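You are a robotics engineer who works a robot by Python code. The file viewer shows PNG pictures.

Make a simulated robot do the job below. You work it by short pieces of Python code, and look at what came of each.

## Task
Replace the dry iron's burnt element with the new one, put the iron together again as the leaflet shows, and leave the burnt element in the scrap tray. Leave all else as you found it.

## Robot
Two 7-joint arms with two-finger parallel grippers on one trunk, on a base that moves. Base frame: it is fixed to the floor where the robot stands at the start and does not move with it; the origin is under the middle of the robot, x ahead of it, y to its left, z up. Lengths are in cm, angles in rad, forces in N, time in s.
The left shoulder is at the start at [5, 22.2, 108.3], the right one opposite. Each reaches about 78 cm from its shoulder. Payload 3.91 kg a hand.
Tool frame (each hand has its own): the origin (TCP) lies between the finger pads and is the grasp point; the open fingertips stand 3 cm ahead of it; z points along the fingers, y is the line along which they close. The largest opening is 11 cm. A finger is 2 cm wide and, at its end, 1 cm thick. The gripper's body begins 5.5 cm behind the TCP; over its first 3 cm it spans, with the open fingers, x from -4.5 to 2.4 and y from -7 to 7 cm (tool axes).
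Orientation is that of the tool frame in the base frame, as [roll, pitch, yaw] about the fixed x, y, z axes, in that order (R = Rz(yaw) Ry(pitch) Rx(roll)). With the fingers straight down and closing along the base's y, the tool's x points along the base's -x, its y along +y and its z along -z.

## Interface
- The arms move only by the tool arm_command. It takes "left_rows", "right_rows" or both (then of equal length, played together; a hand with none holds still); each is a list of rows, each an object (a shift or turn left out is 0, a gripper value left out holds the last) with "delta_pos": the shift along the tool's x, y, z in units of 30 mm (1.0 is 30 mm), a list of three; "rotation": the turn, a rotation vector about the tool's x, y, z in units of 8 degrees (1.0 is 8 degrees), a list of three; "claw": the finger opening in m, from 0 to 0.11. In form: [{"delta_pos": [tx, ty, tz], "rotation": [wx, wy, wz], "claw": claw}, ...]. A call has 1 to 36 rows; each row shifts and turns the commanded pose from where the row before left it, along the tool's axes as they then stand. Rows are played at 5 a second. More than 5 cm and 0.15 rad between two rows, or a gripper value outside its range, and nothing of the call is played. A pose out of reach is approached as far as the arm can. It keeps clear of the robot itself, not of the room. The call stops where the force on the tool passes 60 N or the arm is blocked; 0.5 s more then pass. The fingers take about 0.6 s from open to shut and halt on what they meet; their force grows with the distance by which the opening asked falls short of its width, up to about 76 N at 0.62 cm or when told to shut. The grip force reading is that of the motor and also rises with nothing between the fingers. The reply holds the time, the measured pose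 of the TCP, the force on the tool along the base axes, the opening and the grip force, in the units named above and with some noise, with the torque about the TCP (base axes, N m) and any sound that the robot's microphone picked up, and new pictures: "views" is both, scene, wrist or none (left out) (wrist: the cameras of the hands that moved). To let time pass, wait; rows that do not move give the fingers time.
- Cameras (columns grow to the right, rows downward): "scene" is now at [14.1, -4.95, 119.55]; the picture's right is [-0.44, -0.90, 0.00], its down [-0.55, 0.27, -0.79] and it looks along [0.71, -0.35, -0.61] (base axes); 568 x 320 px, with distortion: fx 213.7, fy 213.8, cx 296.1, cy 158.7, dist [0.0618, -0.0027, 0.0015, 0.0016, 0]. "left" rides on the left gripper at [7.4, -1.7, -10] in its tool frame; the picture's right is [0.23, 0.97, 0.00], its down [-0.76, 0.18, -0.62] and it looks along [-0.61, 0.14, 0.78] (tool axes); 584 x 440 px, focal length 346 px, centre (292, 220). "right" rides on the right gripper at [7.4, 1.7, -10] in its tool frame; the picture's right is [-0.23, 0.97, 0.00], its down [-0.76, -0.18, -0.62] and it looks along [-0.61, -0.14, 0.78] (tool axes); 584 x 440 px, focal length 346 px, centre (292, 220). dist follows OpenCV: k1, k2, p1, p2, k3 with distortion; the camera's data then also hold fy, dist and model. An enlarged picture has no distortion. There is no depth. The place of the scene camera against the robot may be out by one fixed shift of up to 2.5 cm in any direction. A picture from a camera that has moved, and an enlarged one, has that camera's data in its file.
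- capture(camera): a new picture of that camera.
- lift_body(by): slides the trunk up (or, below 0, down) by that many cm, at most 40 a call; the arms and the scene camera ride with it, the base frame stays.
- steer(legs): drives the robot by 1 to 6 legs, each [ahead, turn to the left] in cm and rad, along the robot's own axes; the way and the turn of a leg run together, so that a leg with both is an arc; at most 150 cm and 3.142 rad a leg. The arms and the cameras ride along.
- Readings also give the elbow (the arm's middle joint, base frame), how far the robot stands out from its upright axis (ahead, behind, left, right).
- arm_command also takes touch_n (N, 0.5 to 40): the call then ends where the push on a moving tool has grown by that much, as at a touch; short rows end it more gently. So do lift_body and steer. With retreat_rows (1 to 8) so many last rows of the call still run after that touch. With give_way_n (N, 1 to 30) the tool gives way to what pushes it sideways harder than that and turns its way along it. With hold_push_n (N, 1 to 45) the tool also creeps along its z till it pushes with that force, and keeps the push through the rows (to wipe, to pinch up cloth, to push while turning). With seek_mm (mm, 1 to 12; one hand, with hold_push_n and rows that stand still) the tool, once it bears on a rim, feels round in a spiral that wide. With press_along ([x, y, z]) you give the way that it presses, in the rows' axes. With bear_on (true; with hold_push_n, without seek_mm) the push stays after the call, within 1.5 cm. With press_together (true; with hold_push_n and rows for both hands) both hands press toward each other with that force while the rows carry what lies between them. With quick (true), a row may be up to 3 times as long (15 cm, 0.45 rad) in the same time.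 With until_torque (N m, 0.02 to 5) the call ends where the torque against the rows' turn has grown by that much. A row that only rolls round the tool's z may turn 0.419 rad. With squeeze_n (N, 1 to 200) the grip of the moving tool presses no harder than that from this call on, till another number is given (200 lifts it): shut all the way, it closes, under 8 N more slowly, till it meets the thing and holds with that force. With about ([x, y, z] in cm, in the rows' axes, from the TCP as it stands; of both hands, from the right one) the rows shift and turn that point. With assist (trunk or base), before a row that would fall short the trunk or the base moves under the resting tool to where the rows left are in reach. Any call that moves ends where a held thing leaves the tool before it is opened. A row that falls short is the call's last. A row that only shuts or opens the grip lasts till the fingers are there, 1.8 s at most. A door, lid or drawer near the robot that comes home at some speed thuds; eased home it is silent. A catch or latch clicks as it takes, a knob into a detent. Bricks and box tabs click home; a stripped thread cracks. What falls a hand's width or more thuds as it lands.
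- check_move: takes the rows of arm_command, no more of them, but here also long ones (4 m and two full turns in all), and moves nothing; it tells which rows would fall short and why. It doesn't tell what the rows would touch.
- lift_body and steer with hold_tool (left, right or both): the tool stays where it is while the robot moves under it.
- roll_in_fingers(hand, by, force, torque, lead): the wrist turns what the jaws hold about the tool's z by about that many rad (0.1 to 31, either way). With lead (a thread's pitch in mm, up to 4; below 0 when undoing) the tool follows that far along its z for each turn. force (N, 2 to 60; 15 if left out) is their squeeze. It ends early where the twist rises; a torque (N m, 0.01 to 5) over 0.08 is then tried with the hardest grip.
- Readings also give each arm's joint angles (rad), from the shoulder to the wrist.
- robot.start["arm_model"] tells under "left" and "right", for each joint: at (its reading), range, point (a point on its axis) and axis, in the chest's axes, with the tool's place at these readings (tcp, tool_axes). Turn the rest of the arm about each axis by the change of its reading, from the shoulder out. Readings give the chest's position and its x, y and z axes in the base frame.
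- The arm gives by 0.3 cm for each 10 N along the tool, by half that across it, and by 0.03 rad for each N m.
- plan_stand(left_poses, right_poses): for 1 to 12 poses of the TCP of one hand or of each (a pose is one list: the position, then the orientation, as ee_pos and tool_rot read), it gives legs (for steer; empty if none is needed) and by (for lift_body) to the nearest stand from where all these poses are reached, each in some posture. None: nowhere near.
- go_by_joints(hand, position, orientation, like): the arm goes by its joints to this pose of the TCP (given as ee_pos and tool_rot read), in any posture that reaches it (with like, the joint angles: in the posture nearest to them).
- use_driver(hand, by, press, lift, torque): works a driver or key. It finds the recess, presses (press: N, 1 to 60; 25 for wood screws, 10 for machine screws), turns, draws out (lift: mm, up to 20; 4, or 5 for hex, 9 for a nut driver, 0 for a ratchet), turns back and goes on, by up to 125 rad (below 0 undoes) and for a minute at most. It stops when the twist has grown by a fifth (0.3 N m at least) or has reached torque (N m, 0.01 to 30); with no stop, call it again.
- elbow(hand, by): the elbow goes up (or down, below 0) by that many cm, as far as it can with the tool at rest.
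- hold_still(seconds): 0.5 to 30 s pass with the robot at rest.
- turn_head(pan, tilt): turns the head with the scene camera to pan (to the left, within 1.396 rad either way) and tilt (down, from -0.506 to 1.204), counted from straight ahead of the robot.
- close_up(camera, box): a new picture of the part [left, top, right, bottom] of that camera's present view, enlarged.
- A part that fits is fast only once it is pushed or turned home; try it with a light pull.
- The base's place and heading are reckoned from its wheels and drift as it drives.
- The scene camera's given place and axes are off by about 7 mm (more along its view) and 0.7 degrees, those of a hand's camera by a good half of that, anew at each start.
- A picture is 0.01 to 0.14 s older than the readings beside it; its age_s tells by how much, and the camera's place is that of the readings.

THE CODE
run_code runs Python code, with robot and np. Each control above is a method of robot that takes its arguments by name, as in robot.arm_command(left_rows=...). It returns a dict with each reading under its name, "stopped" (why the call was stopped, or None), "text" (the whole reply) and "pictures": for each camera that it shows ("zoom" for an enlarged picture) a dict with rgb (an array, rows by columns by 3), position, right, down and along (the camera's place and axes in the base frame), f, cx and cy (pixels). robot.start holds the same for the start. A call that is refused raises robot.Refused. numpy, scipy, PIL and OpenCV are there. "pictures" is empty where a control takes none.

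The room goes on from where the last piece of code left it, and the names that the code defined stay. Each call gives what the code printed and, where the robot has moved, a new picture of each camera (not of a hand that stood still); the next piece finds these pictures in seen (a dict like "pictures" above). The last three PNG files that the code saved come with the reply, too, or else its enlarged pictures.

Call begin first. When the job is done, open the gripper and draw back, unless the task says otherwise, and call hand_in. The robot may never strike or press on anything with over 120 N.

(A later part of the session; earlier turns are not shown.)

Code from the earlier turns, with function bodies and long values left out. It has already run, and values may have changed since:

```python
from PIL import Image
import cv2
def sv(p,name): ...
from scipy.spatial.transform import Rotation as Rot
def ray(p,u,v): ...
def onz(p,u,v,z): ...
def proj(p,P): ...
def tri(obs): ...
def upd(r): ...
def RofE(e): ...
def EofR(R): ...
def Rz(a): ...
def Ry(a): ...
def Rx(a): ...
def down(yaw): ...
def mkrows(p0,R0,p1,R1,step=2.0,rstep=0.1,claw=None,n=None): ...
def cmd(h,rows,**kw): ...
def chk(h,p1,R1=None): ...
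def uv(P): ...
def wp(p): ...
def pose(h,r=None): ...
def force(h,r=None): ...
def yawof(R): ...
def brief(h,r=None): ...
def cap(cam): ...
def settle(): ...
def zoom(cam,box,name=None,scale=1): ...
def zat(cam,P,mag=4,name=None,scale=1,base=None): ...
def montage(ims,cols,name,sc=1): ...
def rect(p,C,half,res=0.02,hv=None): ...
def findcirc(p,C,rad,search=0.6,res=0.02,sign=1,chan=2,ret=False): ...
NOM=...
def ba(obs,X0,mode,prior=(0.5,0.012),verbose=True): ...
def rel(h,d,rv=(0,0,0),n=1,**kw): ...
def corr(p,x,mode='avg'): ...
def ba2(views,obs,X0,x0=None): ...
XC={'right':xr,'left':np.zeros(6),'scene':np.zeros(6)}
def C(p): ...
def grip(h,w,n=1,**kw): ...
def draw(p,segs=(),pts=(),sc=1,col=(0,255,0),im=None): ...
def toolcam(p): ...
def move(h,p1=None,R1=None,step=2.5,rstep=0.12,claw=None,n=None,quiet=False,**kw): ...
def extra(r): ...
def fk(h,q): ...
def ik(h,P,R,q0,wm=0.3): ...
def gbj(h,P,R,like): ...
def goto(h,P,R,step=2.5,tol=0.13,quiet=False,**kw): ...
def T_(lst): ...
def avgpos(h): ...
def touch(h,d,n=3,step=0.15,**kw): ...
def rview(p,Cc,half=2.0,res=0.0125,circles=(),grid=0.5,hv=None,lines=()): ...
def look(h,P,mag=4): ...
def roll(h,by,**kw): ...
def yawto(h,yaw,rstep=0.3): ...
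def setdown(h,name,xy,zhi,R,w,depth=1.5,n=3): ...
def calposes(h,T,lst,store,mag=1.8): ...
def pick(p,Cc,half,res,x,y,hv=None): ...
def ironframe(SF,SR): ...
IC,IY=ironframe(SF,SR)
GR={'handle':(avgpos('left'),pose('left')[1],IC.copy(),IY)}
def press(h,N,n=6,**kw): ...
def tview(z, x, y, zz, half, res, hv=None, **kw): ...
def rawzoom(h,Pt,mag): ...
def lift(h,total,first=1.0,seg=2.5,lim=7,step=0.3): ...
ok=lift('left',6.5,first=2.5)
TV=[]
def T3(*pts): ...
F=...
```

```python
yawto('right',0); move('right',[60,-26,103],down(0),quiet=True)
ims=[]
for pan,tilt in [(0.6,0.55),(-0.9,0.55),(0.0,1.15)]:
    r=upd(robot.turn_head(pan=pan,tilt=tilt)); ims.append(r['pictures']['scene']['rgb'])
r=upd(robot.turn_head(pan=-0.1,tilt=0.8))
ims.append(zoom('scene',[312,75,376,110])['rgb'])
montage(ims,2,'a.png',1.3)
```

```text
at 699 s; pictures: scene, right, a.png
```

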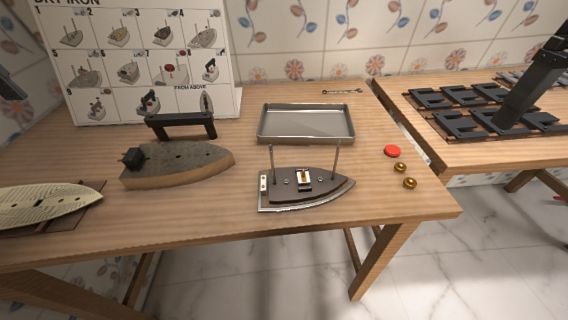

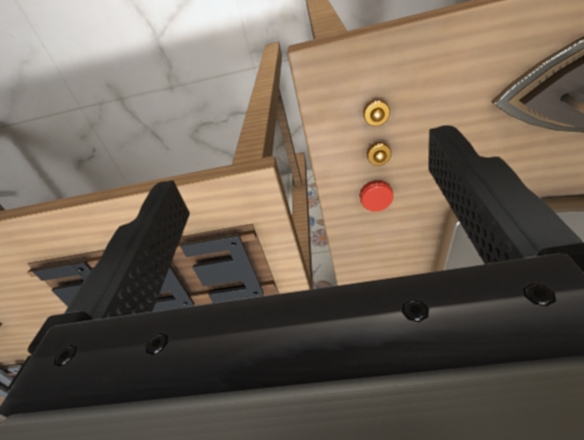

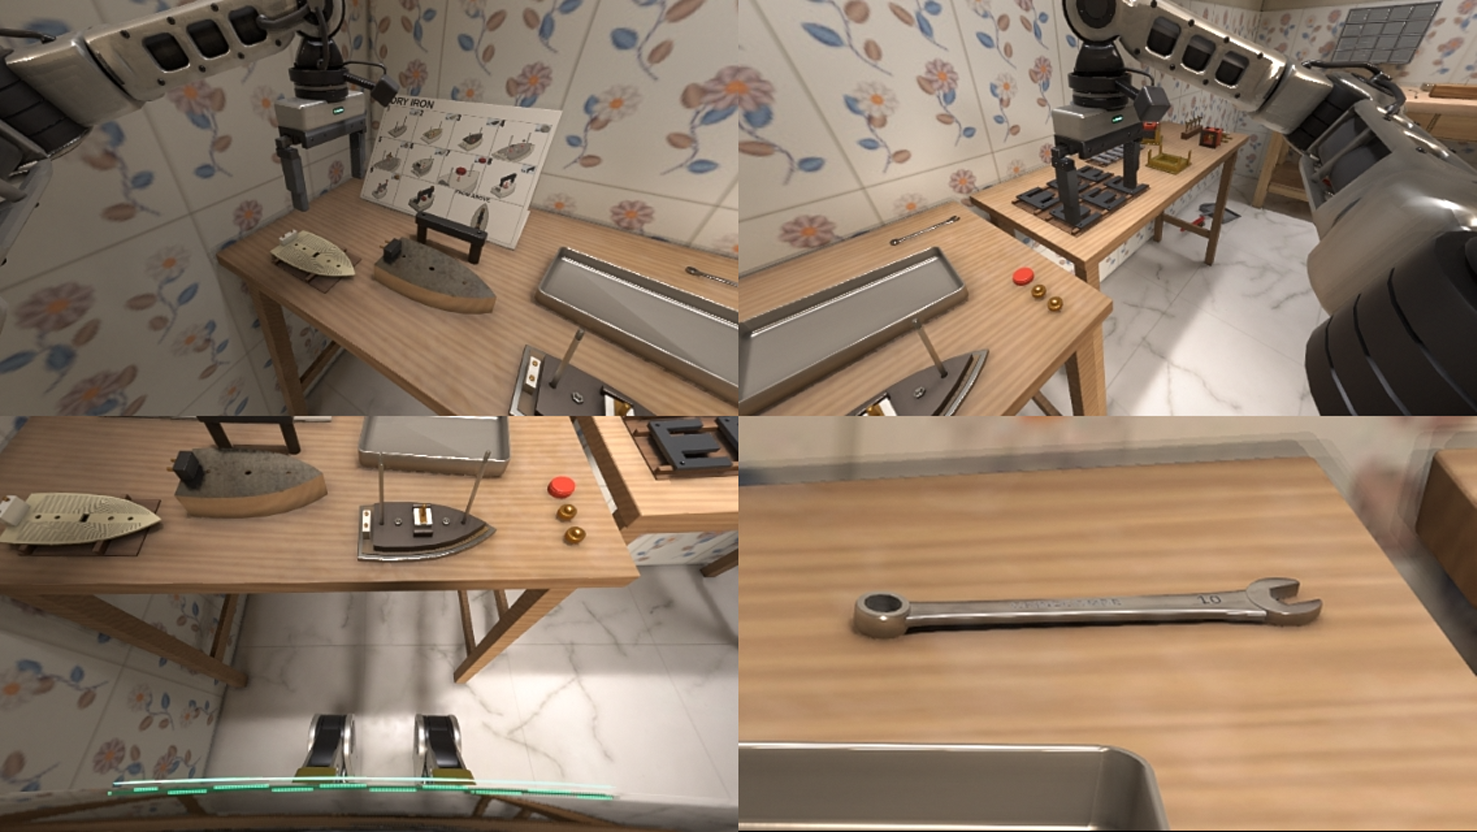

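```python
TS=np.array([67.68,2.45,85.4])
goto('right',[TS[0],TS[1],100],down(IY),claw=2.2); goto('right',[TS[0],TS[1],89.3],down(IY),step=1.5,tol=0.1); settle()
z=rawzoom('right',[0,0,4],4); zt=pose('right')[0][2]
Image.fromarray(np.hstack([tview(z,0,0,zt-85.4,2,0.01,circles=[((0,0),0.3)]),tview(z,0,0,zt-83.5,2,0.01,circles=[((0,0),0.3)])])).save('a.png')
```

```text
right pos [ 67.68   2.63 100.06] yaw 1.557 z [-0.001 -0.004 -1.   ] F [ 0.3  0.4 -0.3] T [ 0.01  0.02 -0.01] w 2.15 g 0.1 
right pos [67.96  2.19 89.11] yaw 1.556 z [-0.001  0.006 -1.   ] F [-0.5 -0.4  0.2] T [ 0.02 -0.01  0.03] w 2.15 g 0.1
at 707 s; pictures: scene, right, a.png
```

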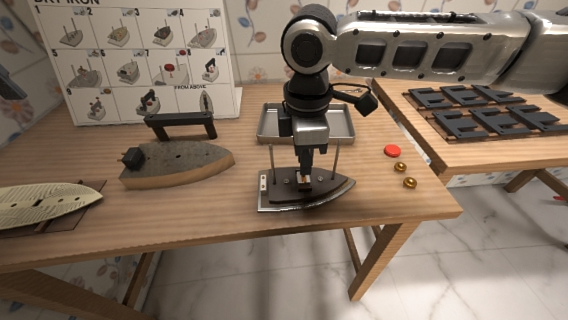

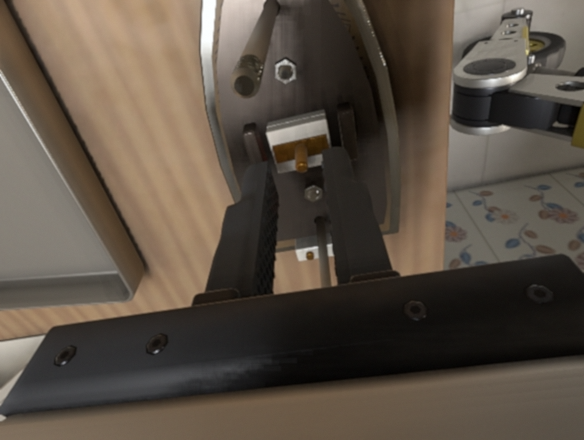

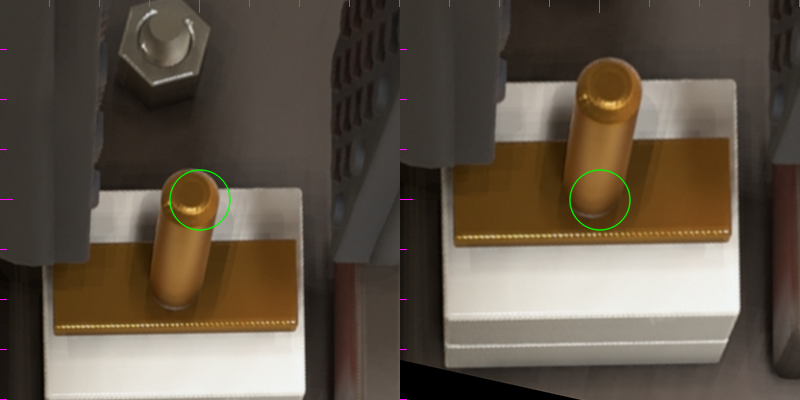

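```python
EST={}
def reset(h):
    b=cap(h); t,Rn=NOM[h]; EST[h]=dict(p=(b['tp']+b['position']-b['tR']@t)/2,R=b['tR'].copy(),v=0.012,vr=0.004**2)
def cmd(h,rows,**kw):
    r=None
    for i in range(0,len(rows),36):
        part=rows[i:i+36]
        r=upd(robot.arm_command(**{h+'_rows':part},**kw))
        E=EST[h]; L=0; A=0
        ab=np.array(kw.get('about',[0,0,0]),float)
        for row in part:
            d=np.array(row.get('delta_pos',[0,0,0]))*3; w=np.array(row.get('rotation',[0,0,0]))*np.radians(8)
            c=E['p']+E['R']@(ab+d); E['R']=E['R']@Rot.from_rotvec(w).as_matrix(); E['p']=c-E['R']@ab; L+=np.linalg.norm(d); A+=np.linalg.norm(w)
        if r['stopped'] or any(k in kw for k in ('hold_push_n','give_way_n')): reset(h)
        elif L>0.02 or A>0.002:
            E['v']+=E['vr']*L*L+0.0002; E['vr']+=2e-7
            p,R=pose(h); e=p-E['p']; rv=Rot.from_matrix(R@E['R'].T).as_rotvec()
            if np.linalg.norm(force(h))>6: pass
            elif np.linalg.norm(e)>0.55 or np.linalg.norm(rv)>0.025: print('est reset',e,rv); reset(h)
            else:
                k=E['v']/(E['v']+0.012); E['p']=E['p']+k*e; E['v']*=1-k
                k=E['vr']/(E['vr']+0.004**2); E['R']=Rot.from_rotvec(k*rv).as_matrix()@E['R']; E['vr']*=1-k
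        if r['stopped']: break
    return r
def move(h,p1=None,R1=None,step=2.5,rstep=0.12,claw=None,n=None,quiet=False,**kw):
    p0,R0=EST[h]['p'],EST[h]['R']
    p1=p0.copy() if p1 is None else np.array(p1,float); R1=R0.copy() if R1 is None else R1
    r=cmd(h,mkrows(p0,R0,p1,R1,step,rstep,claw,n),**kw)
    if not quiet: brief(h)
    e=pose(h)[0]-p1
    if np.linalg.norm(e)>0.6 and not r['stopped']: print('OFF by',e, extra(r))
    return r
def rel(h,d,rv=(0,0,0),n=1,**kw):
    p0,R0=EST[h]['p'],EST[h]['R']
    return cmd(h,mkrows(p0,R0,p0+np.array(d,float),Rot.from_rotvec(rv).as_matrix()@R0,n=n),**kw)
def goto(h,P,R,step=2.5,tol=0.07,quiet=False,**kw):
    P=np.array(P,float); r=move(h,P,R,step=step,quiet=True,**kw)
    for i in range(2):
        if r['stopped']: break
        E=EST[h]; e=np.linalg.norm(P-E['p']); a=np.linalg.norm(Rot.from_matrix(R@E['R'].T).as_rotvec())
        if e>1 or (e<tol and a<0.002): break
        r=move(h,P,R,n=2,quiet=True)
    if not quiet: brief(h)
    return r
def roll(h,by,**kw):
    r=upd(robot.roll_in_fingers(hand=h,by=float(by),**kw)); reset(h); brief(h); print(extra(r),r['clock']); return r
def press(h,N,n=6,**kw):
    R=pose(h)[1]
    r=cmd(h,[{}]*n,hold_push_n=N,press_along=[float(x) for x in R.T@np.array([0,0,-1.])],**kw); brief(h); print(extra(r)); return r
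reset('left'); reset('right'); print(EST['right']['p'])
rel('right',[-0.08,0.05,86.8-EST['right']['p'][2]],n=6); brief('right')
grip('right',0,squeeze_n=20); settle(); brief('right')
GR['thermo']=(avgpos('right'),pose('right')[1],IC.copy(),IY); THg=rawzoom('right',[0,0,3],3)
ok=lift('right',3,first=0.8,lim=4,step=0.2); settle(); TH2=rawzoom('right',[0,0,3],3)
montage([THg['rgb'],TH2['rgb']],2,'a.png')
```

```text
[67.905  2.254 89.162]
right pos [67.61  2.39 86.83] yaw 1.556 z [-0.001  0.006 -1.   ] F [ 0.6 -0.7  0.5] T [-0.    0.01  0.01] w 2.15 g 0.1 
right pos [67.65  2.53 86.79] yaw 1.558 z [-0.003  0.004 -1.   ] F [-1.6 -0.5  0.2] T [-0.02  0.04  0.03] w 0.45 g 15.7 
right pos [67.64  2.53 86.8 ] yaw 1.558 z [-0.001  0.005 -1.   ] F [-0.8 -2.  -0.2] T [-0.04  0.01  0.01] w 0.45 g 16.2 STOP:stopped in row 2 (right hand): the force on the tool changed by as much as was asked; the commanded pose now lies on the row's line, as far along as the tool got
at 712 s; pictures: scene, right, a.png
```

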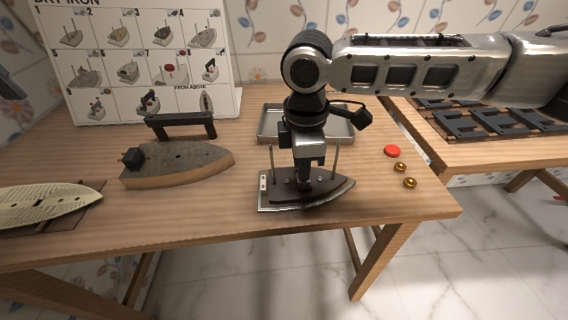

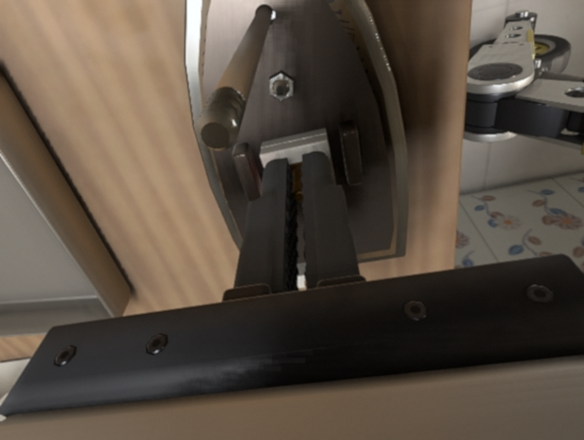

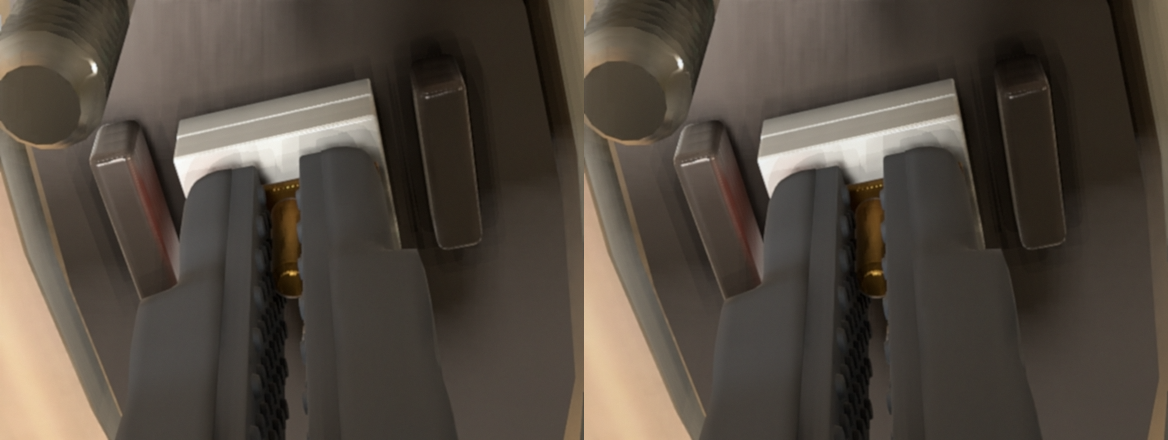

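```python
ok=lift('right',3,first=0.8,lim=8,step=0.15); settle(); brief('right'); TH2=rawzoom('right',[0,0,3],3)
montage([THg['rgb'],TH2['rgb']],2,'a.png')
```

```text
right pos [67.64  2.52 86.8 ] yaw 1.557 z [ 0.001  0.004 -1.   ] F [ 0.2 -1.1 -0.3] T [-0.04 -0.03 -0.01] w 0.45 g 16.3 STOP:stopped in row 4 (right hand): the force on the tool changed by as much as was asked; the commanded pose now lies on the row's line, as far along as the tool got
right pos [67.64  2.53 86.8 ] yaw 1.557 z [ 0.001  0.002 -1.   ] F [-0.8 -1.7 -0.1] T [-0.07  0.   -0.01] w 0.45 g 16.2
at 714 s; pictures: scene, a.png
```

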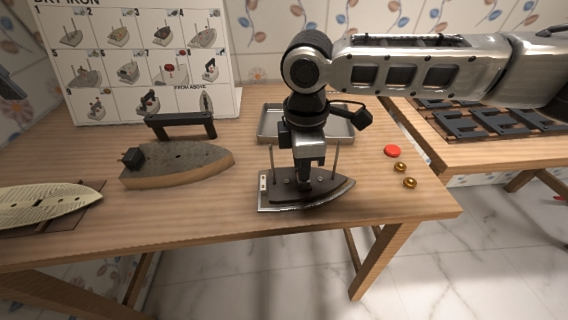

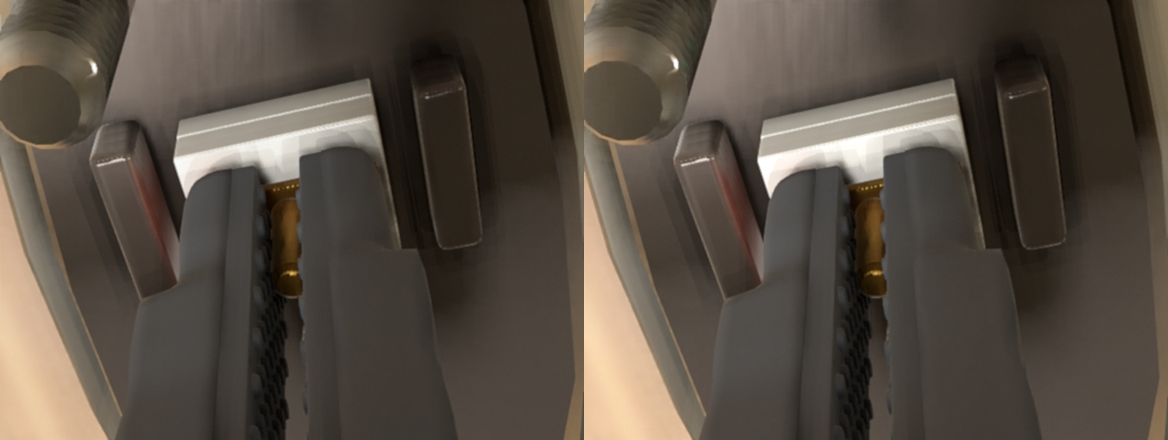

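```python
for i in range(5):
    r=rel('right',[0,0,0.1],n=1); r2=settle(); brief('right'); print(extra(r)[1:],extra(r2))
    if force('right')[2]<-11: break
TH2=rawzoom('right',[0,0,3],3); s=zoom('scene',[250,150,365,220])
montage([TH2['rgb'],s['rgb']],2,'a.png')
```

```text
right pos [67.65  2.54 86.8 ] yaw 1.557 z [-0.002  0.002 -1.   ] F [-3.4 -2.8  0.1] T [ 0.01  0.05 -0.01] w 0.45 g 16.7 
[] []
right pos [67.66  2.53 86.8 ] yaw 1.557 z [-0.002  0.004 -1.   ] F [-2.6 -0.7 -2.2] T [-0.03  0.05 -0.03] w 0.45 g 15.7 
[] []
right pos [67.65  2.53 86.8 ] yaw 1.557 z [-0.002  0.004 -1.   ] F [-0.2  0.3 -5.5] T [-0.05  0.03  0.02] w 0.45 g 16.0 
[] []
right pos [67.65  2.54 86.8 ] yaw 1.557 z [-0.002  0.002 -1.   ] F [ -1.6  -1.7 -11.1] T [-0.04  0.01  0.  ] w 0.45 g 15.7 
[] []
at 718 s; pictures: scene, a.png
```

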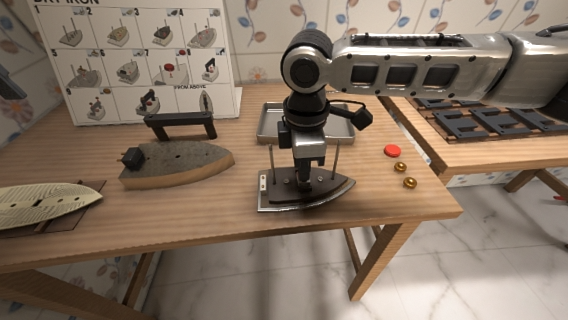

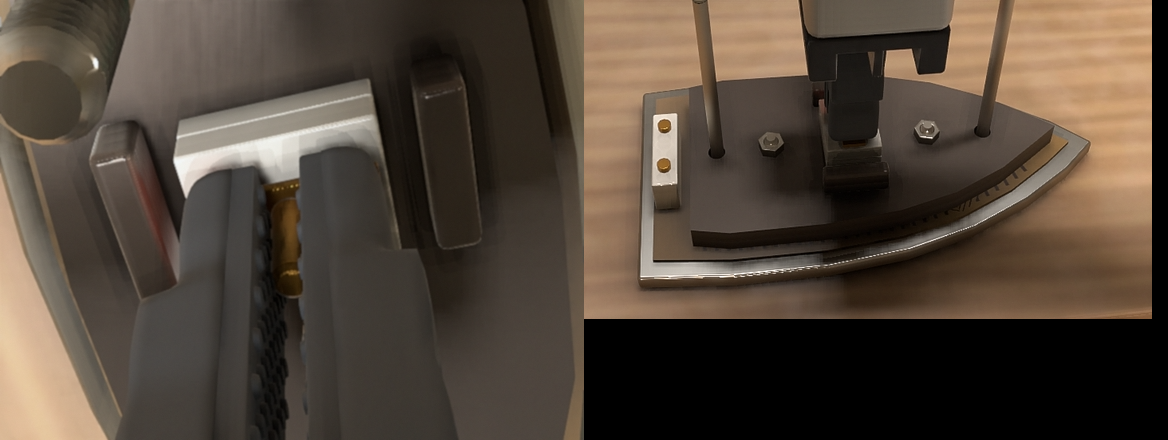

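```python
rel('right',[0,0,-0.3],n=2); settle(); brief('right')
RH2=down(IY)@Ry(0.96)
move('left',[67.2,24,97],RH2,claw=5.6)
move('left',[67.75,14,90],RH2,step=1.5,touch_n=5)
goto('left',[67.75,8.7,86.0],RH2,step=1,touch_n=5)
r=touch('left',[0,0,-1.8],4,0.1)
zoom('scene',[180,90,380,220],'a.png',1.5)
```

```text
right pos [67.64  2.53 86.8 ] yaw 1.557 z [ 0.001  0.002 -1.   ] F [-2.4 -2.9 -0.1] T [-0.07  0.02  0.04] w 0.45 g 15.7 
left pos [67.43 23.95 97.27] yaw 1.556 z [-0.009 -0.819 -0.574] F [ 0.3  0.  -0.1] T [ 0.03  0.01 -0.03] w 7.13 g 0.0 
left pos [67.56 14.04 90.11] yaw 1.565 z [-0.01  -0.82  -0.572] F [0.2 0.7 0.2] T [ 0.01 -0.02 -0.02] w 5.66 g 0.0 
left pos [67.67  8.8  85.83] yaw 1.565 z [-0.01  -0.82  -0.572] F [ 0.1 -0.3  0.1] T [ 0.01 -0.03  0.04] w 5.66 g 0.0 
left pos [67.6   8.61 84.73] yaw 1.561 z [-0.011 -0.82  -0.573] F [-0.   0.3  0.5] T [-0.04 -0.03 -0.02] w 5.66 g 0.0 STOP:stopped in row 14 (left hand): the force on the tool changed by as much as was asked; the commanded pose now lies on the row's line, as far along as the tool got
at 732 s; pictures: scene, left, a.png
```

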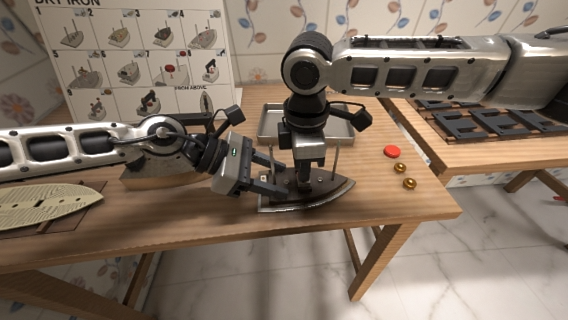

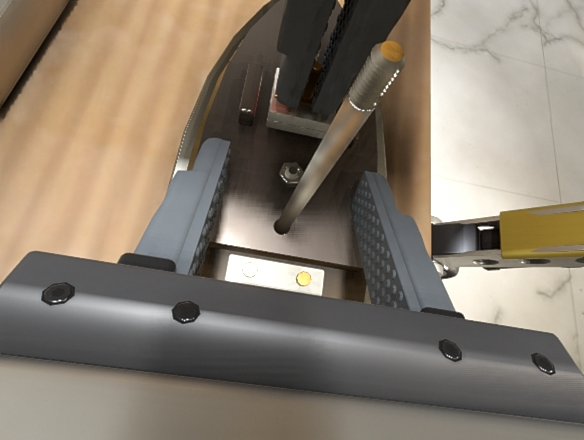

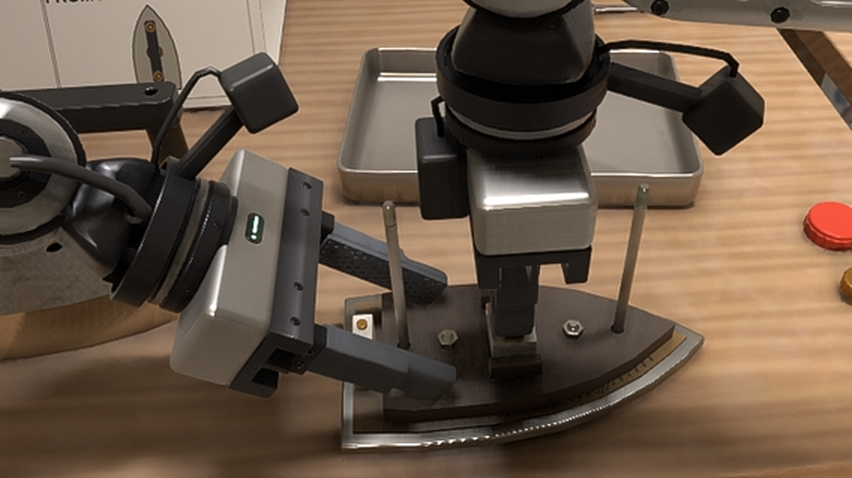

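```python
za=look('left',[67.68,3.6,82.6],6)
press('left',25,9,bear_on=True)
grip('right',0,squeeze_n=40); settle(); brief('right')
for i in range(9):
    r=rel('right',[0,0,0.1],n=1); r2=settle(); brief('right'); print('  ',extra(r)[1:],extra(r2),force('left').round(1))
    if force('right')[2]<-19 or pose('right')[0][2]>87.2: break
zb=look('left',[67.68,3.6,82.6],6)
montage([za['rgb'],zb['rgb']],2,'a.png')
```

```text
left pos [67.91  8.57 84.63] yaw 1.562 z [-0.005 -0.837 -0.547] F [-0.2 -0.3 20.7] T [-0.5   0.21  0.01] w 5.66 g 0.6 
["left joints allow a turn about the tool's z of: [2.094, -5.411]"]
right pos [67.64  2.54 86.8 ] yaw 1.557 z [ 0.003  0.007 -1.   ] F [2.4 0.2 0.1] T [-0.02 -0.08 -0.03] w 0.44 g 40.9 
right pos [67.64  2.54 86.8 ] yaw 1.557 z [ 0.003  0.005 -1.   ] F [ 3.   0.9 -0.2] T [ 0.01 -0.02  0.01] w 0.44 g 41.2 
   [] [] [-0.3 -0.4 24.3]
right pos [67.65  2.55 86.8 ] yaw 1.555 z [-0.     0.006 -1.   ] F [ 0.8  0.9 -3.1] T [ 0.03 -0.01 -0.05] w 0.44 g 40.9 
   [] [] [-0.2 -0.4 24.3]
right pos [67.65  2.55 86.8 ] yaw 1.555 z [-0.     0.006 -1.   ] F [-0.8  0.9 -6.4] T [ 0.    0.   -0.02] w 0.44 g 40.5 
   [] [] [-0.3 -0.3 24.5]
right pos [67.76  2.42 87.09] yaw 1.555 z [ 0.002  0.004 -1.   ] F [-0.3  0.  -0.1] T [ 0.   -0.01  0.  ] w 0.44 g 41.1 
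   ['heard: pop'] [] [ 0.   0.6 25.7]
right pos [67.62  2.49 87.18] yaw 1.556 z [ 0.005  0.004 -1.   ] F [ 1.9  0.3 -0.6] T [-0.02 -0.05 -0.04] w 0.44 g 40.4 
   [] [] [-0.2  0.6 26.4]
right pos [67.81  2.35 87.45] yaw 1.556 z [ 0.003  0.003 -1.   ] F [ 0.3  0.2 -0.3] T [ 0.02 -0.02 -0.02] w 0.44 g 41.2 
   [] [] [ 0.2  0.4 26. ]
at 742 s; pictures: scene, right, a.png
```

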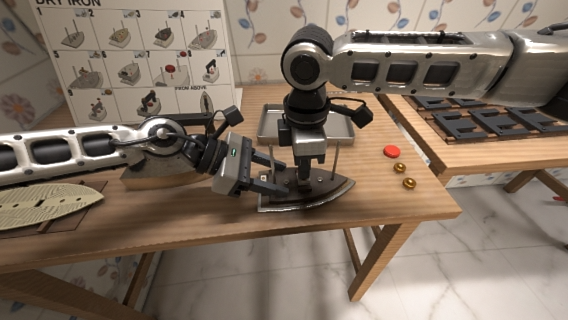

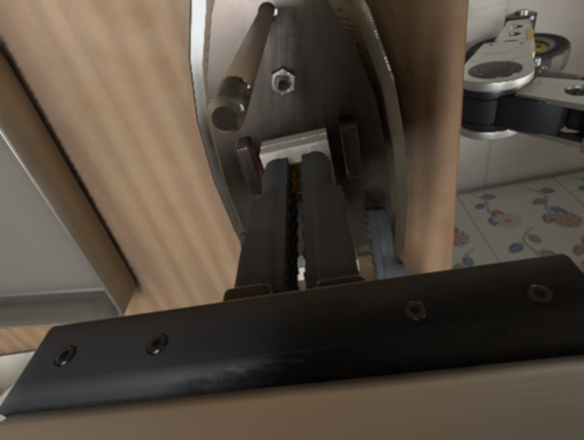

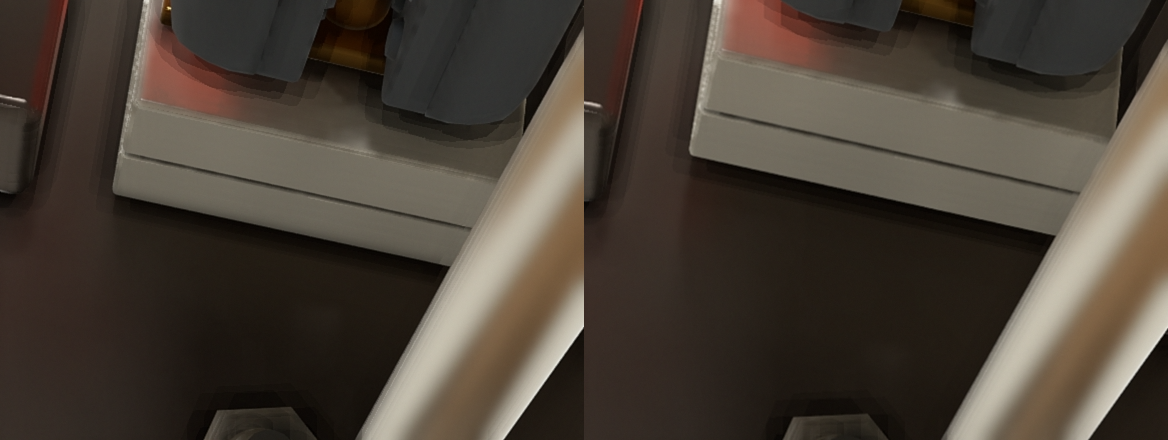

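```python
lift('right',3,first=1.5,lim=8,step=0.3)
rel('left',[0,0,2.2],n=5); reset('left'); brief('left')
move('left',[67.75,14,90.5],RH2,step=1.5,quiet=True); move('left',[67.2,24,97],RH2,quiet=True)
goto('right',[67.68,2.45,100],down(IY)); TH3=rawzoom('right',[0,0,3],3)
goto('right',[81.5,-20.5,100],down(1.57)); goto('right',[81.5,-20.5,88],down(1.57))
if setdown('right','thermo',(81.5,-20.5),85.3,down(1.57),2.2,depth=1.5):
    rel('right',[0,0,3],n=5); settle(); z=look('right',[81.5,-20.5,81.5],3); Image.fromarray(rview(z,[81.5,-20.5,81.3],2.6,0.0125,circles=[([81.5,-20.5],0.3)])).save('a.png')
    goto('right',[72,-20,100],down(1.57),quiet=True)
```

```text
right pos [67.66  2.35 88.77] yaw 1.556 z [ 0.003  0.004 -1.   ] F [-0.1  0.5 -0.7] T [-0.   -0.02 -0.01] w 0.44 g 40.8 
right pos [67.56  2.15 90.42] yaw 1.556 z [ 0.003  0.004 -1.   ] F [ 0.3 -0.5  0.2] T [ 0.01  0.02 -0.02] w 0.44 g 41.1 
est reset [-0.253 -0.016 -1.218] [ 0.033  0.003 -0.003]
left pos [67.58  8.57 85.54] yaw 1.563 z [-0.009 -0.819 -0.574] F [ 1.4 -0.2 -0.2] T [0.   0.   0.01] w 5.66 g 0.1 
right pos [67.95  2.49 99.92] yaw 1.558 z [-0.001 -0.003 -1.   ] F [1.1 0.1 0.7] T [-0.04 -0.03  0.  ] w 0.44 g 40.8 
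right pos [ 81.37 -20.44 100.01] yaw 1.565 z [-0.003 -0.002 -1.   ] F [ 0.9  0.2 -0.9] T [ 0.02  0.03 -0.02] w 0.44 g 40.9 
right pos [ 81.35 -20.39  88.25] yaw 1.577 z [-0.002 -0.001 -1.   ] F [ 0.4  0.3 -0.9] T [0.06 0.01 0.  ] w 0.44 g 41.2 
right pos [ 81.59 -20.46  85.18] yaw 1.577 z [-0.003 -0.001 -1.   ] F [ 0.5 -0.1  0.4] T [-0.   -0.02  0.  ] w 0.44 g 40.7 
right pos [ 81.7  -20.4   84.59] yaw 1.577 z [-0.003 -0.001 -1.   ] F [-0.5 -0.7  0.1] T [0.   0.   0.04] w 0.44 g 40.9 STOP:stopped in row 13 (right hand): the force on the tool changed by as much as was asked; the commanded pose now lies on the row's line, as far along as the tool got
thermo [ 81.675 -20.358  84.584]
right pos [ 81.64 -20.41  84.57] yaw 1.577 z [-0.003 -0.001 -1.   ] F [-0.  -0.1  0.1] T [ 0.01 -0.03  0.  ] w 2.24 g 0.1
at 766 s; pictures: scene, right, left, a.png
```

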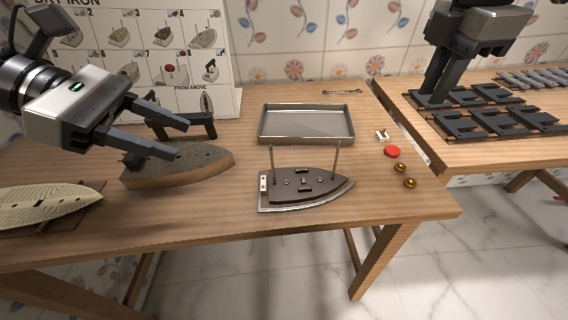

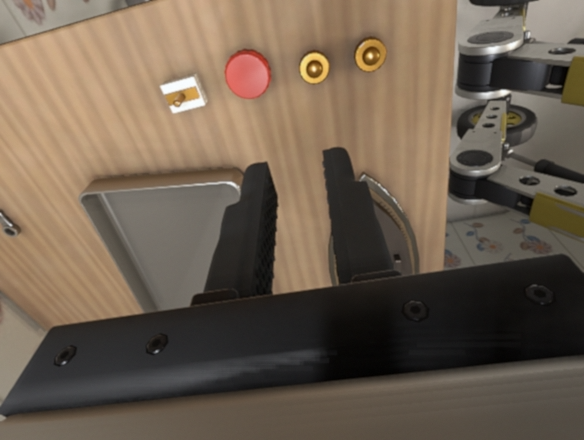

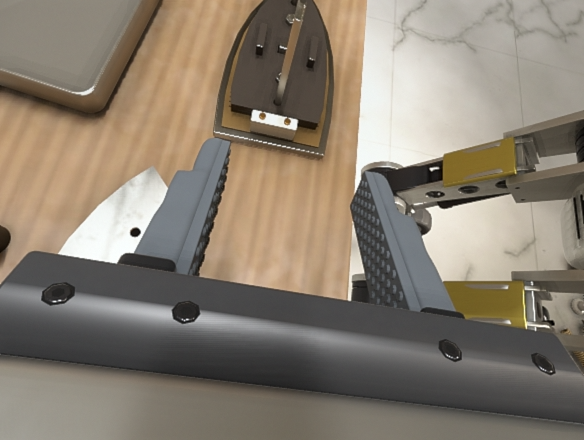

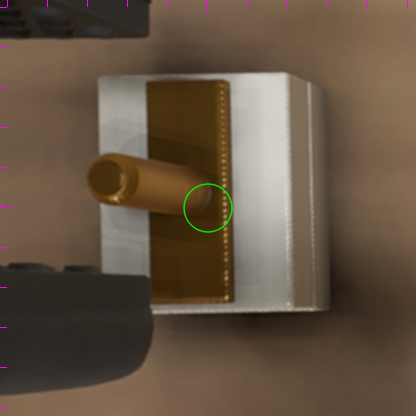

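```python
HF=np.array([67.63,-1.05,82.7]); HR=np.array([67.71,5.9,82.7])
TILT=0.14
def nutpose(N,yaw,ztip,tilt=None):
    R=down(yaw)@Ry(TILT if tilt is None else tilt); return np.array([N[0],N[1],ztip])-3*R[:,2],R
P,R=nutpose(HF,IY,97); print(R[:,2])
goto('right',P+[0,1.0,0],R,claw=1.9)
P,R=nutpose(HF,IY,86); goto('right',P,R,step=1,touch_n=4)
P,R=nutpose(HF,IY,83.6); goto('right',P,R,step=0.5,touch_n=4); settle()
def hexlines(c,ang,af=1.0): return [[(c[0]+af/np.sqrt(3)*np.cos(ang+k*np.pi/3),c[1]+af/np.sqrt(3)*np.sin(ang+k*np.pi/3)) for k in range(7)]]
def handview(h,z,zplane,half=1.2,res=0.005,ang=None,ztip=None,extra_c=()):
    # rectified about the point under the fingertips' middle, using only the hand's own reading of orientation
    q=dict(z); t,Rn=NOM[h]; x=XC[h]; R=z['tR']; tp=z['tp'].copy()
    if ztip is not None: tp[2]=ztip-3*R[2,2]
    q['position']=tp+R@(t+Rn@x[:3]); q['right'],q['down'],q['along']=(R@Rn@Rot.from_rotvec(x[3:6]).as_matrix()).T
    c=tp+3*R[:,2]; c[2]=zplane
    return rview(q,c,half,res,circles=[(c,0.3)]+[(c,r_) for r_ in extra_c],lines=hexlines(c,ang) if ang is not None else (),grid=0.2),q,c
z=rawzoom('right',[0,0,3.8],6)
a,q,c=handview('right',z,82.7,ang=np.radians(18),ztip=83.6)
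s=zoom('scene',[250,100,380,200]); l=look('left',[67.6,-3,91],3)
Image.fromarray(a).save('a.png'); montage([l['rgb'],s['rgb']],2,'b.png',1.3)
```

```text
[-0.002 -0.14  -0.99 ]
right pos [67.61  0.48 99.79] yaw 1.557 z [ 0.003 -0.141 -0.99 ] F [-0.2  0.6 -0.3] T [ 0.01 -0.03 -0.01] w 1.93 g 0.0 
right pos [67.56 -0.6  88.94] yaw 1.557 z [ 0.003 -0.139 -0.99 ] F [ 0.2 -0.   1.1] T [-0.02 -0.02  0.01] w 1.93 g 0.0 
right pos [67.59 -0.58 86.47] yaw 1.557 z [ 0.001 -0.139 -0.99 ] F [ 1.1 -0.4 -0.4] T [-0.01 -0.03 -0.02] w 1.93 g 0.0
at 775 s; pictures: scene, right, a.png, b.png
```

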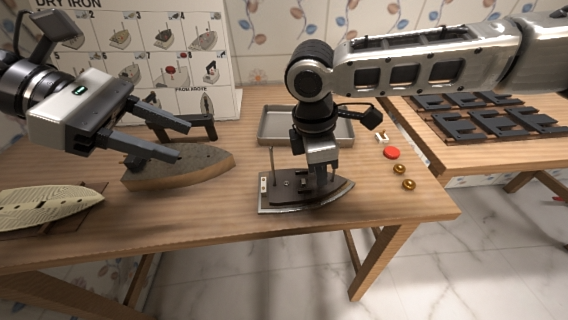

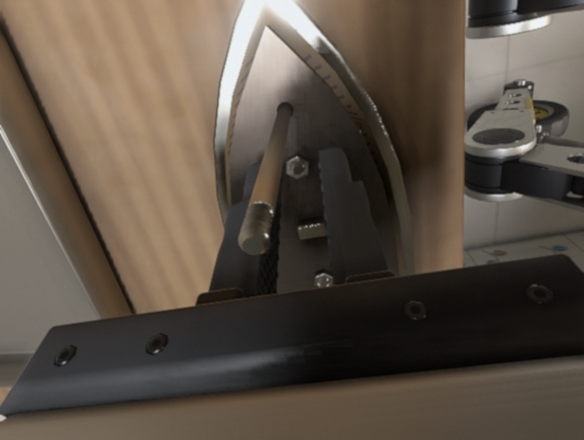

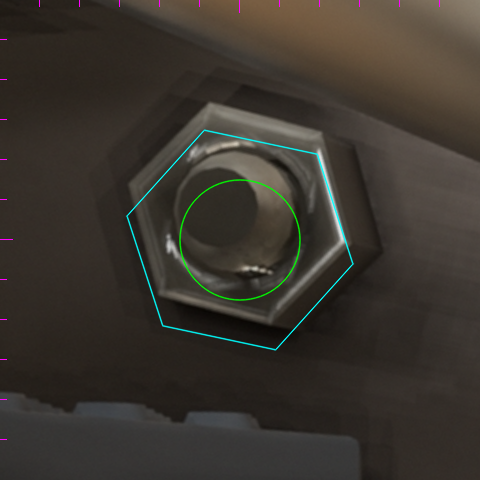

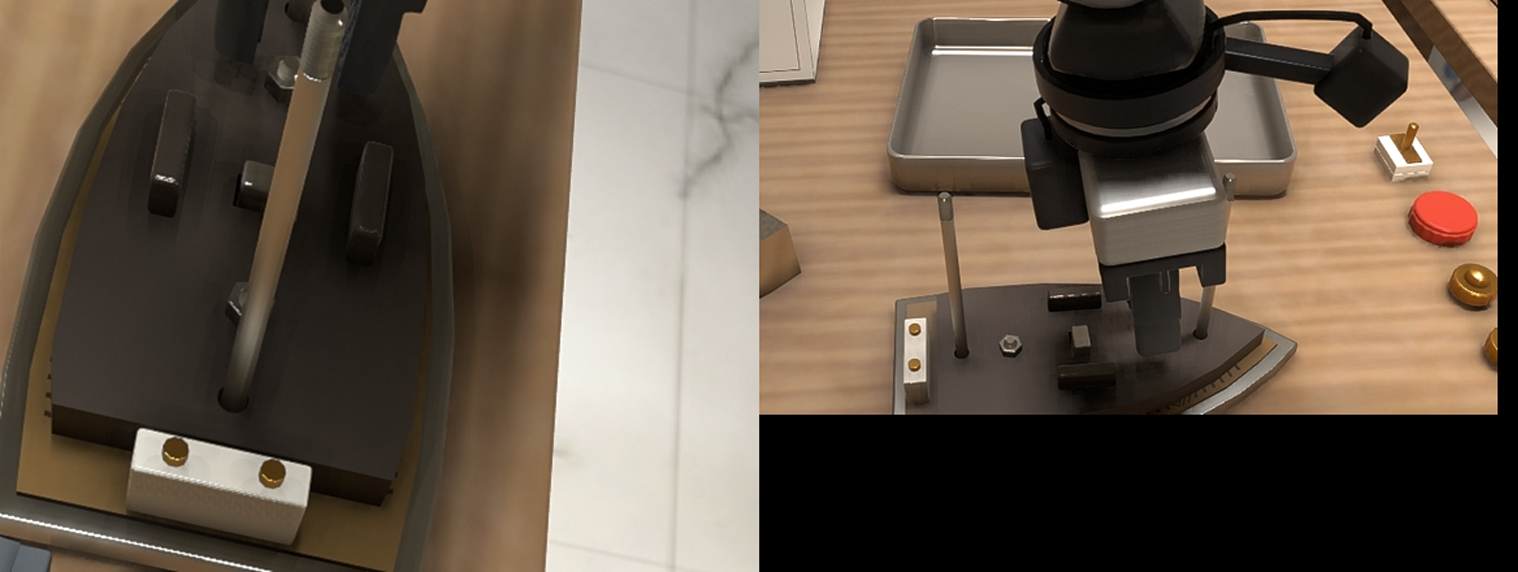

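```python
def swing(h,dyaw,dz=0.0,n=None,**kw):
    R=EST[h]['R']; a=R.T@np.array([0,0,1.]); n=n or int(np.ceil(abs(dyaw)/0.135))
    rows=[{'rotation':[float(x) for x in a*dyaw/n/np.radians(8)],'delta_pos':[float(x) for x in a*dz/n/3]}]*n
    return cmd(h,rows,about=[0,0,3],**kw)
def tip(h): 
    p,R=pose(h); return p+3*R[:,2]
def etip(h): return EST[h]['p']+3*EST[h]['R'][:,2]
rel('right',[0.13,0,0],n=2); print(etip('right'))
r=touch('right',[0,0,-1.6],3,0.07); print(tip('right'),etip('right'))
rel('right',[0,0,0.15],n=2); settle(); brief('right')
ims=[]
for d in (-0.52,1.04):
    r=swing('right',d,touch_n=4); settle(); brief('right'); print(tip('right'),r['stopped'])
    z=rawzoom('right',[0,0,2.7],6); ims.append(handview('right',z,82.7,ang=np.radians(16),ztip=82.5)[0]); ims.append(cv2.resize(cap('right')['rgb'],(637,480)))
    if r['stopped']: break
Image.fromarray(np.vstack([np.hstack(ims[i:i+2]) for i in range(0,len(ims),2)])).save('a.png')
```

```text
[67.736 -1.035 83.577]
right pos [67.75 -0.67 85.27] yaw 1.557 z [ 0.001 -0.139 -0.99 ] F [-0.6  0.1  0.4] T [0.01 0.03 0.  ] w 1.93 g 0.1 STOP:stopped in row 23 (right hand): the force on the tool changed by as much as was asked; the commanded pose now lies on the row's line, as far along as the tool got
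[67.757 -1.091 82.299] [67.72  -1.073 82.302]
right pos [67.67 -0.57 85.34] yaw 1.557 z [ 0.001 -0.139 -0.99 ] F [-0.  -0.1 -0.3] T [-0.01 -0.    0.01] w 1.93 g 0.1 
right pos [67.84 -0.53 85.31] yaw 1.033 z [-0.073 -0.12  -0.99 ] F [-0.  -0.   0.3] T [-0.03 -0.07  0.02] w 1.93 g 0.0 
[67.623 -0.893 82.34 ] None
right pos [67.49 -0.7  85.49] yaw 2.077 z [ 0.064 -0.125 -0.99 ] F [ 0.3  0.  -0. ] T [0.02 0.03 0.01] w 1.93 g 0.1 
[67.682 -1.076 82.52 ] None
at 787 s; pictures: scene, right, a.png
```

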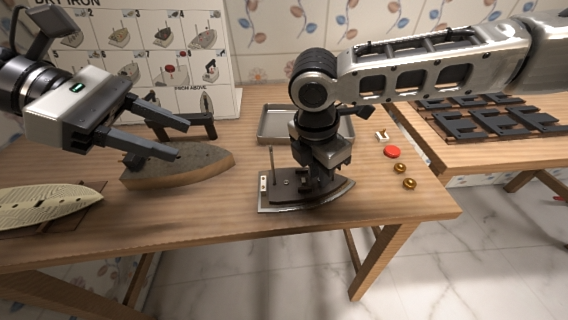

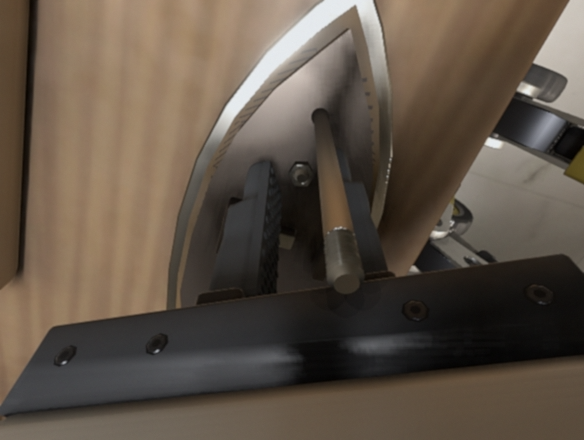

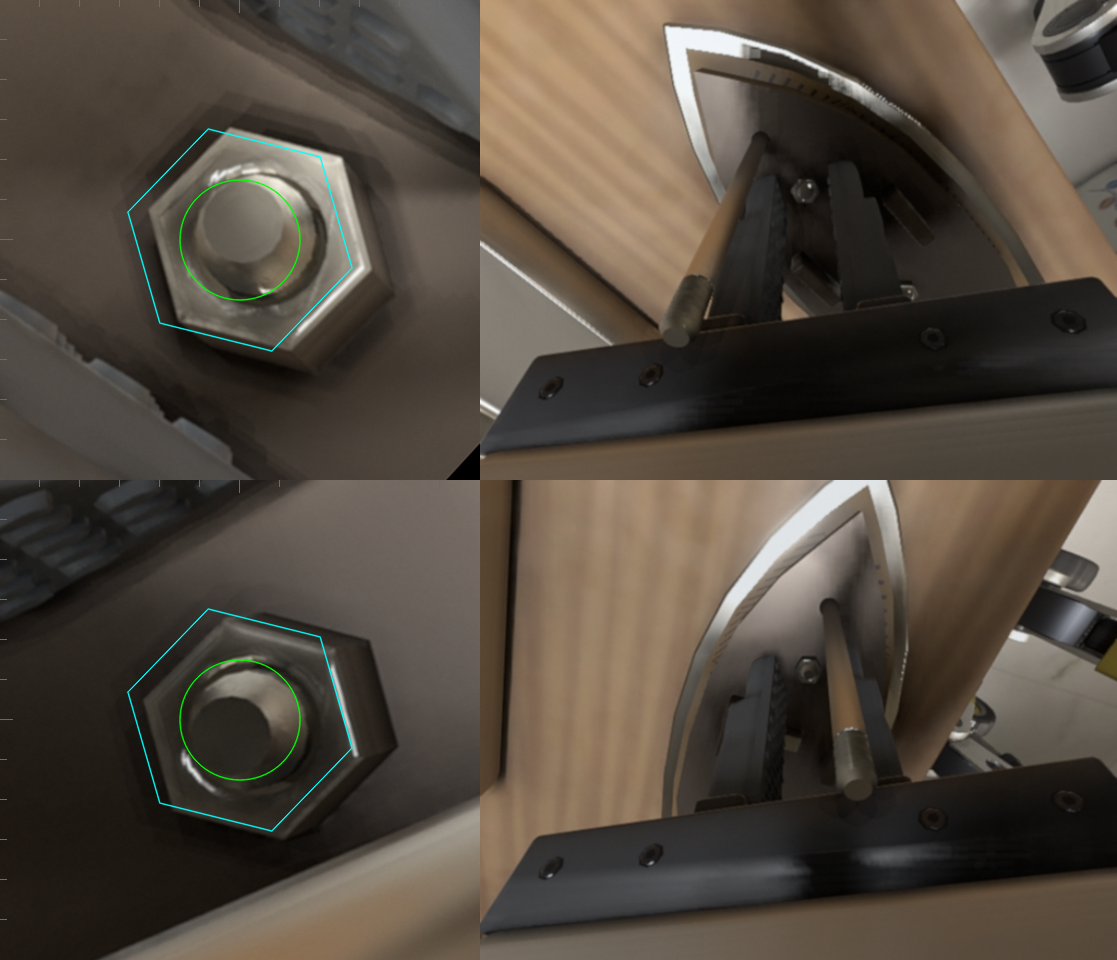

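```python
rel('right',[0,-0.08,-0.03],n=2)
swing('right',np.radians(76)-yawof(EST['right']['R']),touch_n=4); brief('right'); PIV=etip('right'); print(PIV)
S1=zoom('scene',[240,140,370,220])
grip('right',0,squeeze_n=35); settle(); brief('right')
for i in range(5):
    r=swing('right',0.07,n=2,until_torque=0.3); settle(); brief('right')
    if r['stopped']: break
S2=zoom('scene',[240,140,370,220]); z=rawzoom('right',[0,0,2.7],5)
montage([S1['rgb'],S2['rgb']],2,'a.png'); sv(z,'b.png')
```

```text
right pos [67.68 -0.72 85.52] yaw 1.324 z [-0.037 -0.136 -0.99 ] F [-0.  -0.4  1. ] T [-0.02  0.04  0.  ] w 1.93 g 0.0 
[67.654 -1.088 82.452]
right pos [67.73 -0.74 85.52] yaw 1.324 z [-0.038 -0.134 -0.99 ] F [0.3 0.1 0. ] T [-0.02  0.04  0.03] w 0.9 g 48.8 
right pos [67.69 -0.73 85.52] yaw 1.395 z [-0.027 -0.138 -0.99 ] F [ 0.1 -0.1 -0. ] T [-0.03 -0.04  0.01] w 0.9 g 48.9 
right pos [67.66 -0.73 85.52] yaw 1.471 z [-0.018 -0.141 -0.99 ] F [-0.1 -0.   0.5] T [-0.01 -0.05 -0.02] w 0.9 g 48.6 
right pos [67.65 -0.73 85.52] yaw 1.533 z [-0.011 -0.141 -0.99 ] F [-3.1 -0.5  2.4] T [ 0.04  0.05 -0.01] w 0.9 g 48.3 
right pos [67.59 -0.63 85.38] yaw 1.601 z [ 0.005 -0.143 -0.99 ] F [-0.3  0.   0.6] T [-0.01  0.03 -0.04] w 0.9 g 48.9 
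right pos [67.56 -0.63 85.39] yaw 1.675 z [ 0.016 -0.145 -0.989] F [-0.1 -0.1 -0.1] T [-0.01 -0.   -0.05] w 0.9 g 48.5
at 796 s; pictures: scene, right, a.png, b.png
```

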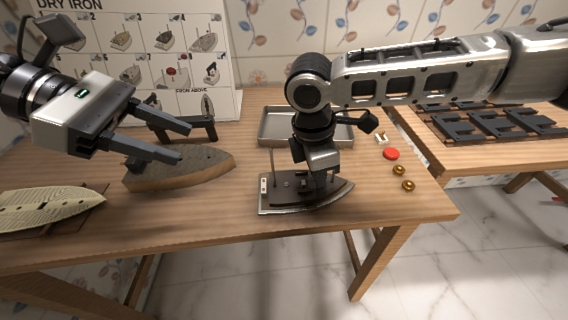

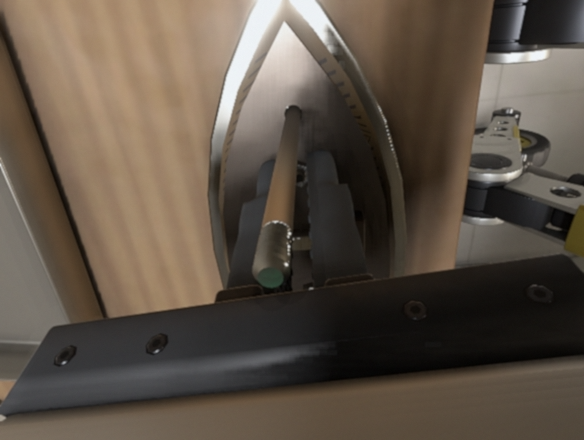

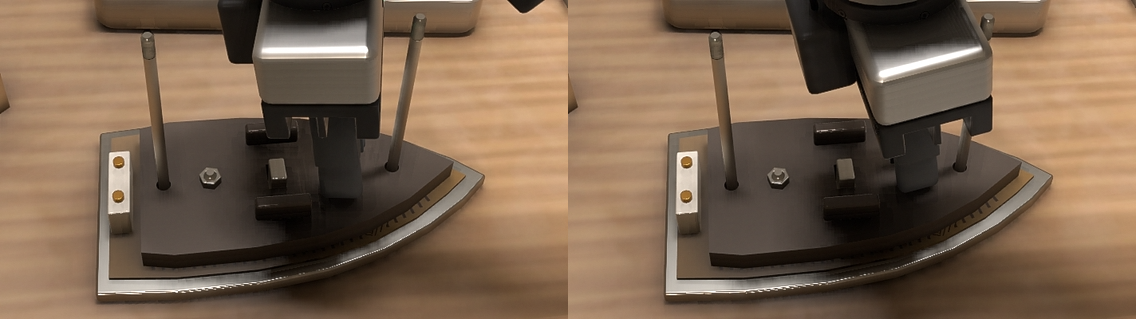

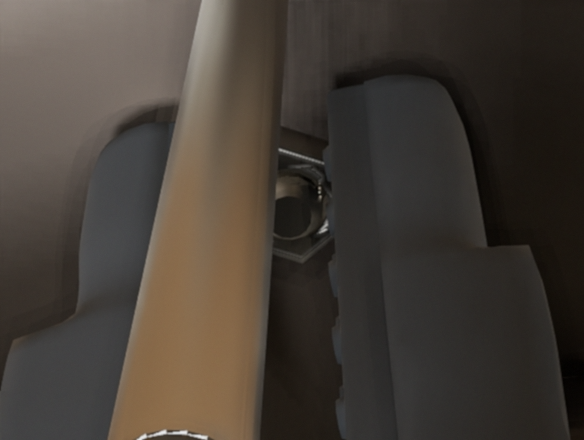

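```python
ST=np.pi/3
def stroke(h,sgn,op=1.8,sq=25,pitch=0.1,log=True,**kw):
    # starts gripped at the end of a stroke; opens, goes back, shuts, turns. sgn=+1 undoes
    grip(h,op); 
    r=swing(h,-sgn*ST,touch_n=12)
    if r['stopped']: print('back stop',r['stopped']); brief(h); return r,False
    r=grip(h,0,squeeze_n=sq); w0=r[h+'_width']
    r=swing(h,sgn*ST,dz=sgn*pitch/6,**(kw or dict(touch_n=14)))
    w=r[h+'_width']; F=force(h)
    if log: print('w %.2f>%.2f F'%(w0,w),F.round(0),'Tz %.2f'%r[h+'_torque'][2],'z %.2f'%tip(h)[2],[l for l in extra(r) if 'allow' not in l])
    return r,(not r['stopped'] and 0.8<w<1.02)
def pulltest(h,d=0.3):
    z0=pose(h)[0][2]; rel(h,[0,0,d],n=2); settle(); F=force(h); dz=pose(h)[0][2]-z0
    print('pull',F.round(1),'dz %.2f'%dz); off=F[2]>-1.5 and dz>0.12
    if not off: rel(h,[0,0,-d],n=2)
    return off
swing('right',IY+ST/2-yawof(EST['right']['R']),dz=0.01,touch_n=14); brief('right')
NS=0.7
for i in range(6):
    r,ok=stroke('right',1); NS+=1
    if not ok: break
grip('right',1.8); settle(); z=rawzoom('right',[0,0,2.7],6); a=handview('right',z,82.8,ang=np.radians(0),ztip=82.55)[0]
S2=zoom('scene',[240,140,370,220]); Image.fromarray(a).save('b.png'); montage([S1['rgb'],S2['rgb']],2,'a.png')
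```

```text
right pos [67.41 -0.73 85.32] yaw 2.083 z [ 0.069 -0.121 -0.99 ] F [-0.9  1.8 -0.9] T [0.05 0.   0.  ] w 0.9 g 48.0 
w 0.90>0.90 F [-4. -0.  0.] Tz -0.04 z 82.41 []
w 0.89>0.89 F [-1.  0. -1.] Tz 0.02 z 82.43 []
w 0.89>0.89 F [-1. -1.  0.] Tz -0.02 z 82.49 []
w 0.91>0.91 F [-2.  1.  1.] Tz -0.05 z 82.52 []
w 0.90>0.90 F [-2. -0.  1.] Tz -0.01 z 82.52 []
w 0.85>0.85 F [-0. -1.  1.] Tz 0.00 z 82.54 []
at 833 s; pictures: scene, right, b.png, a.png
```

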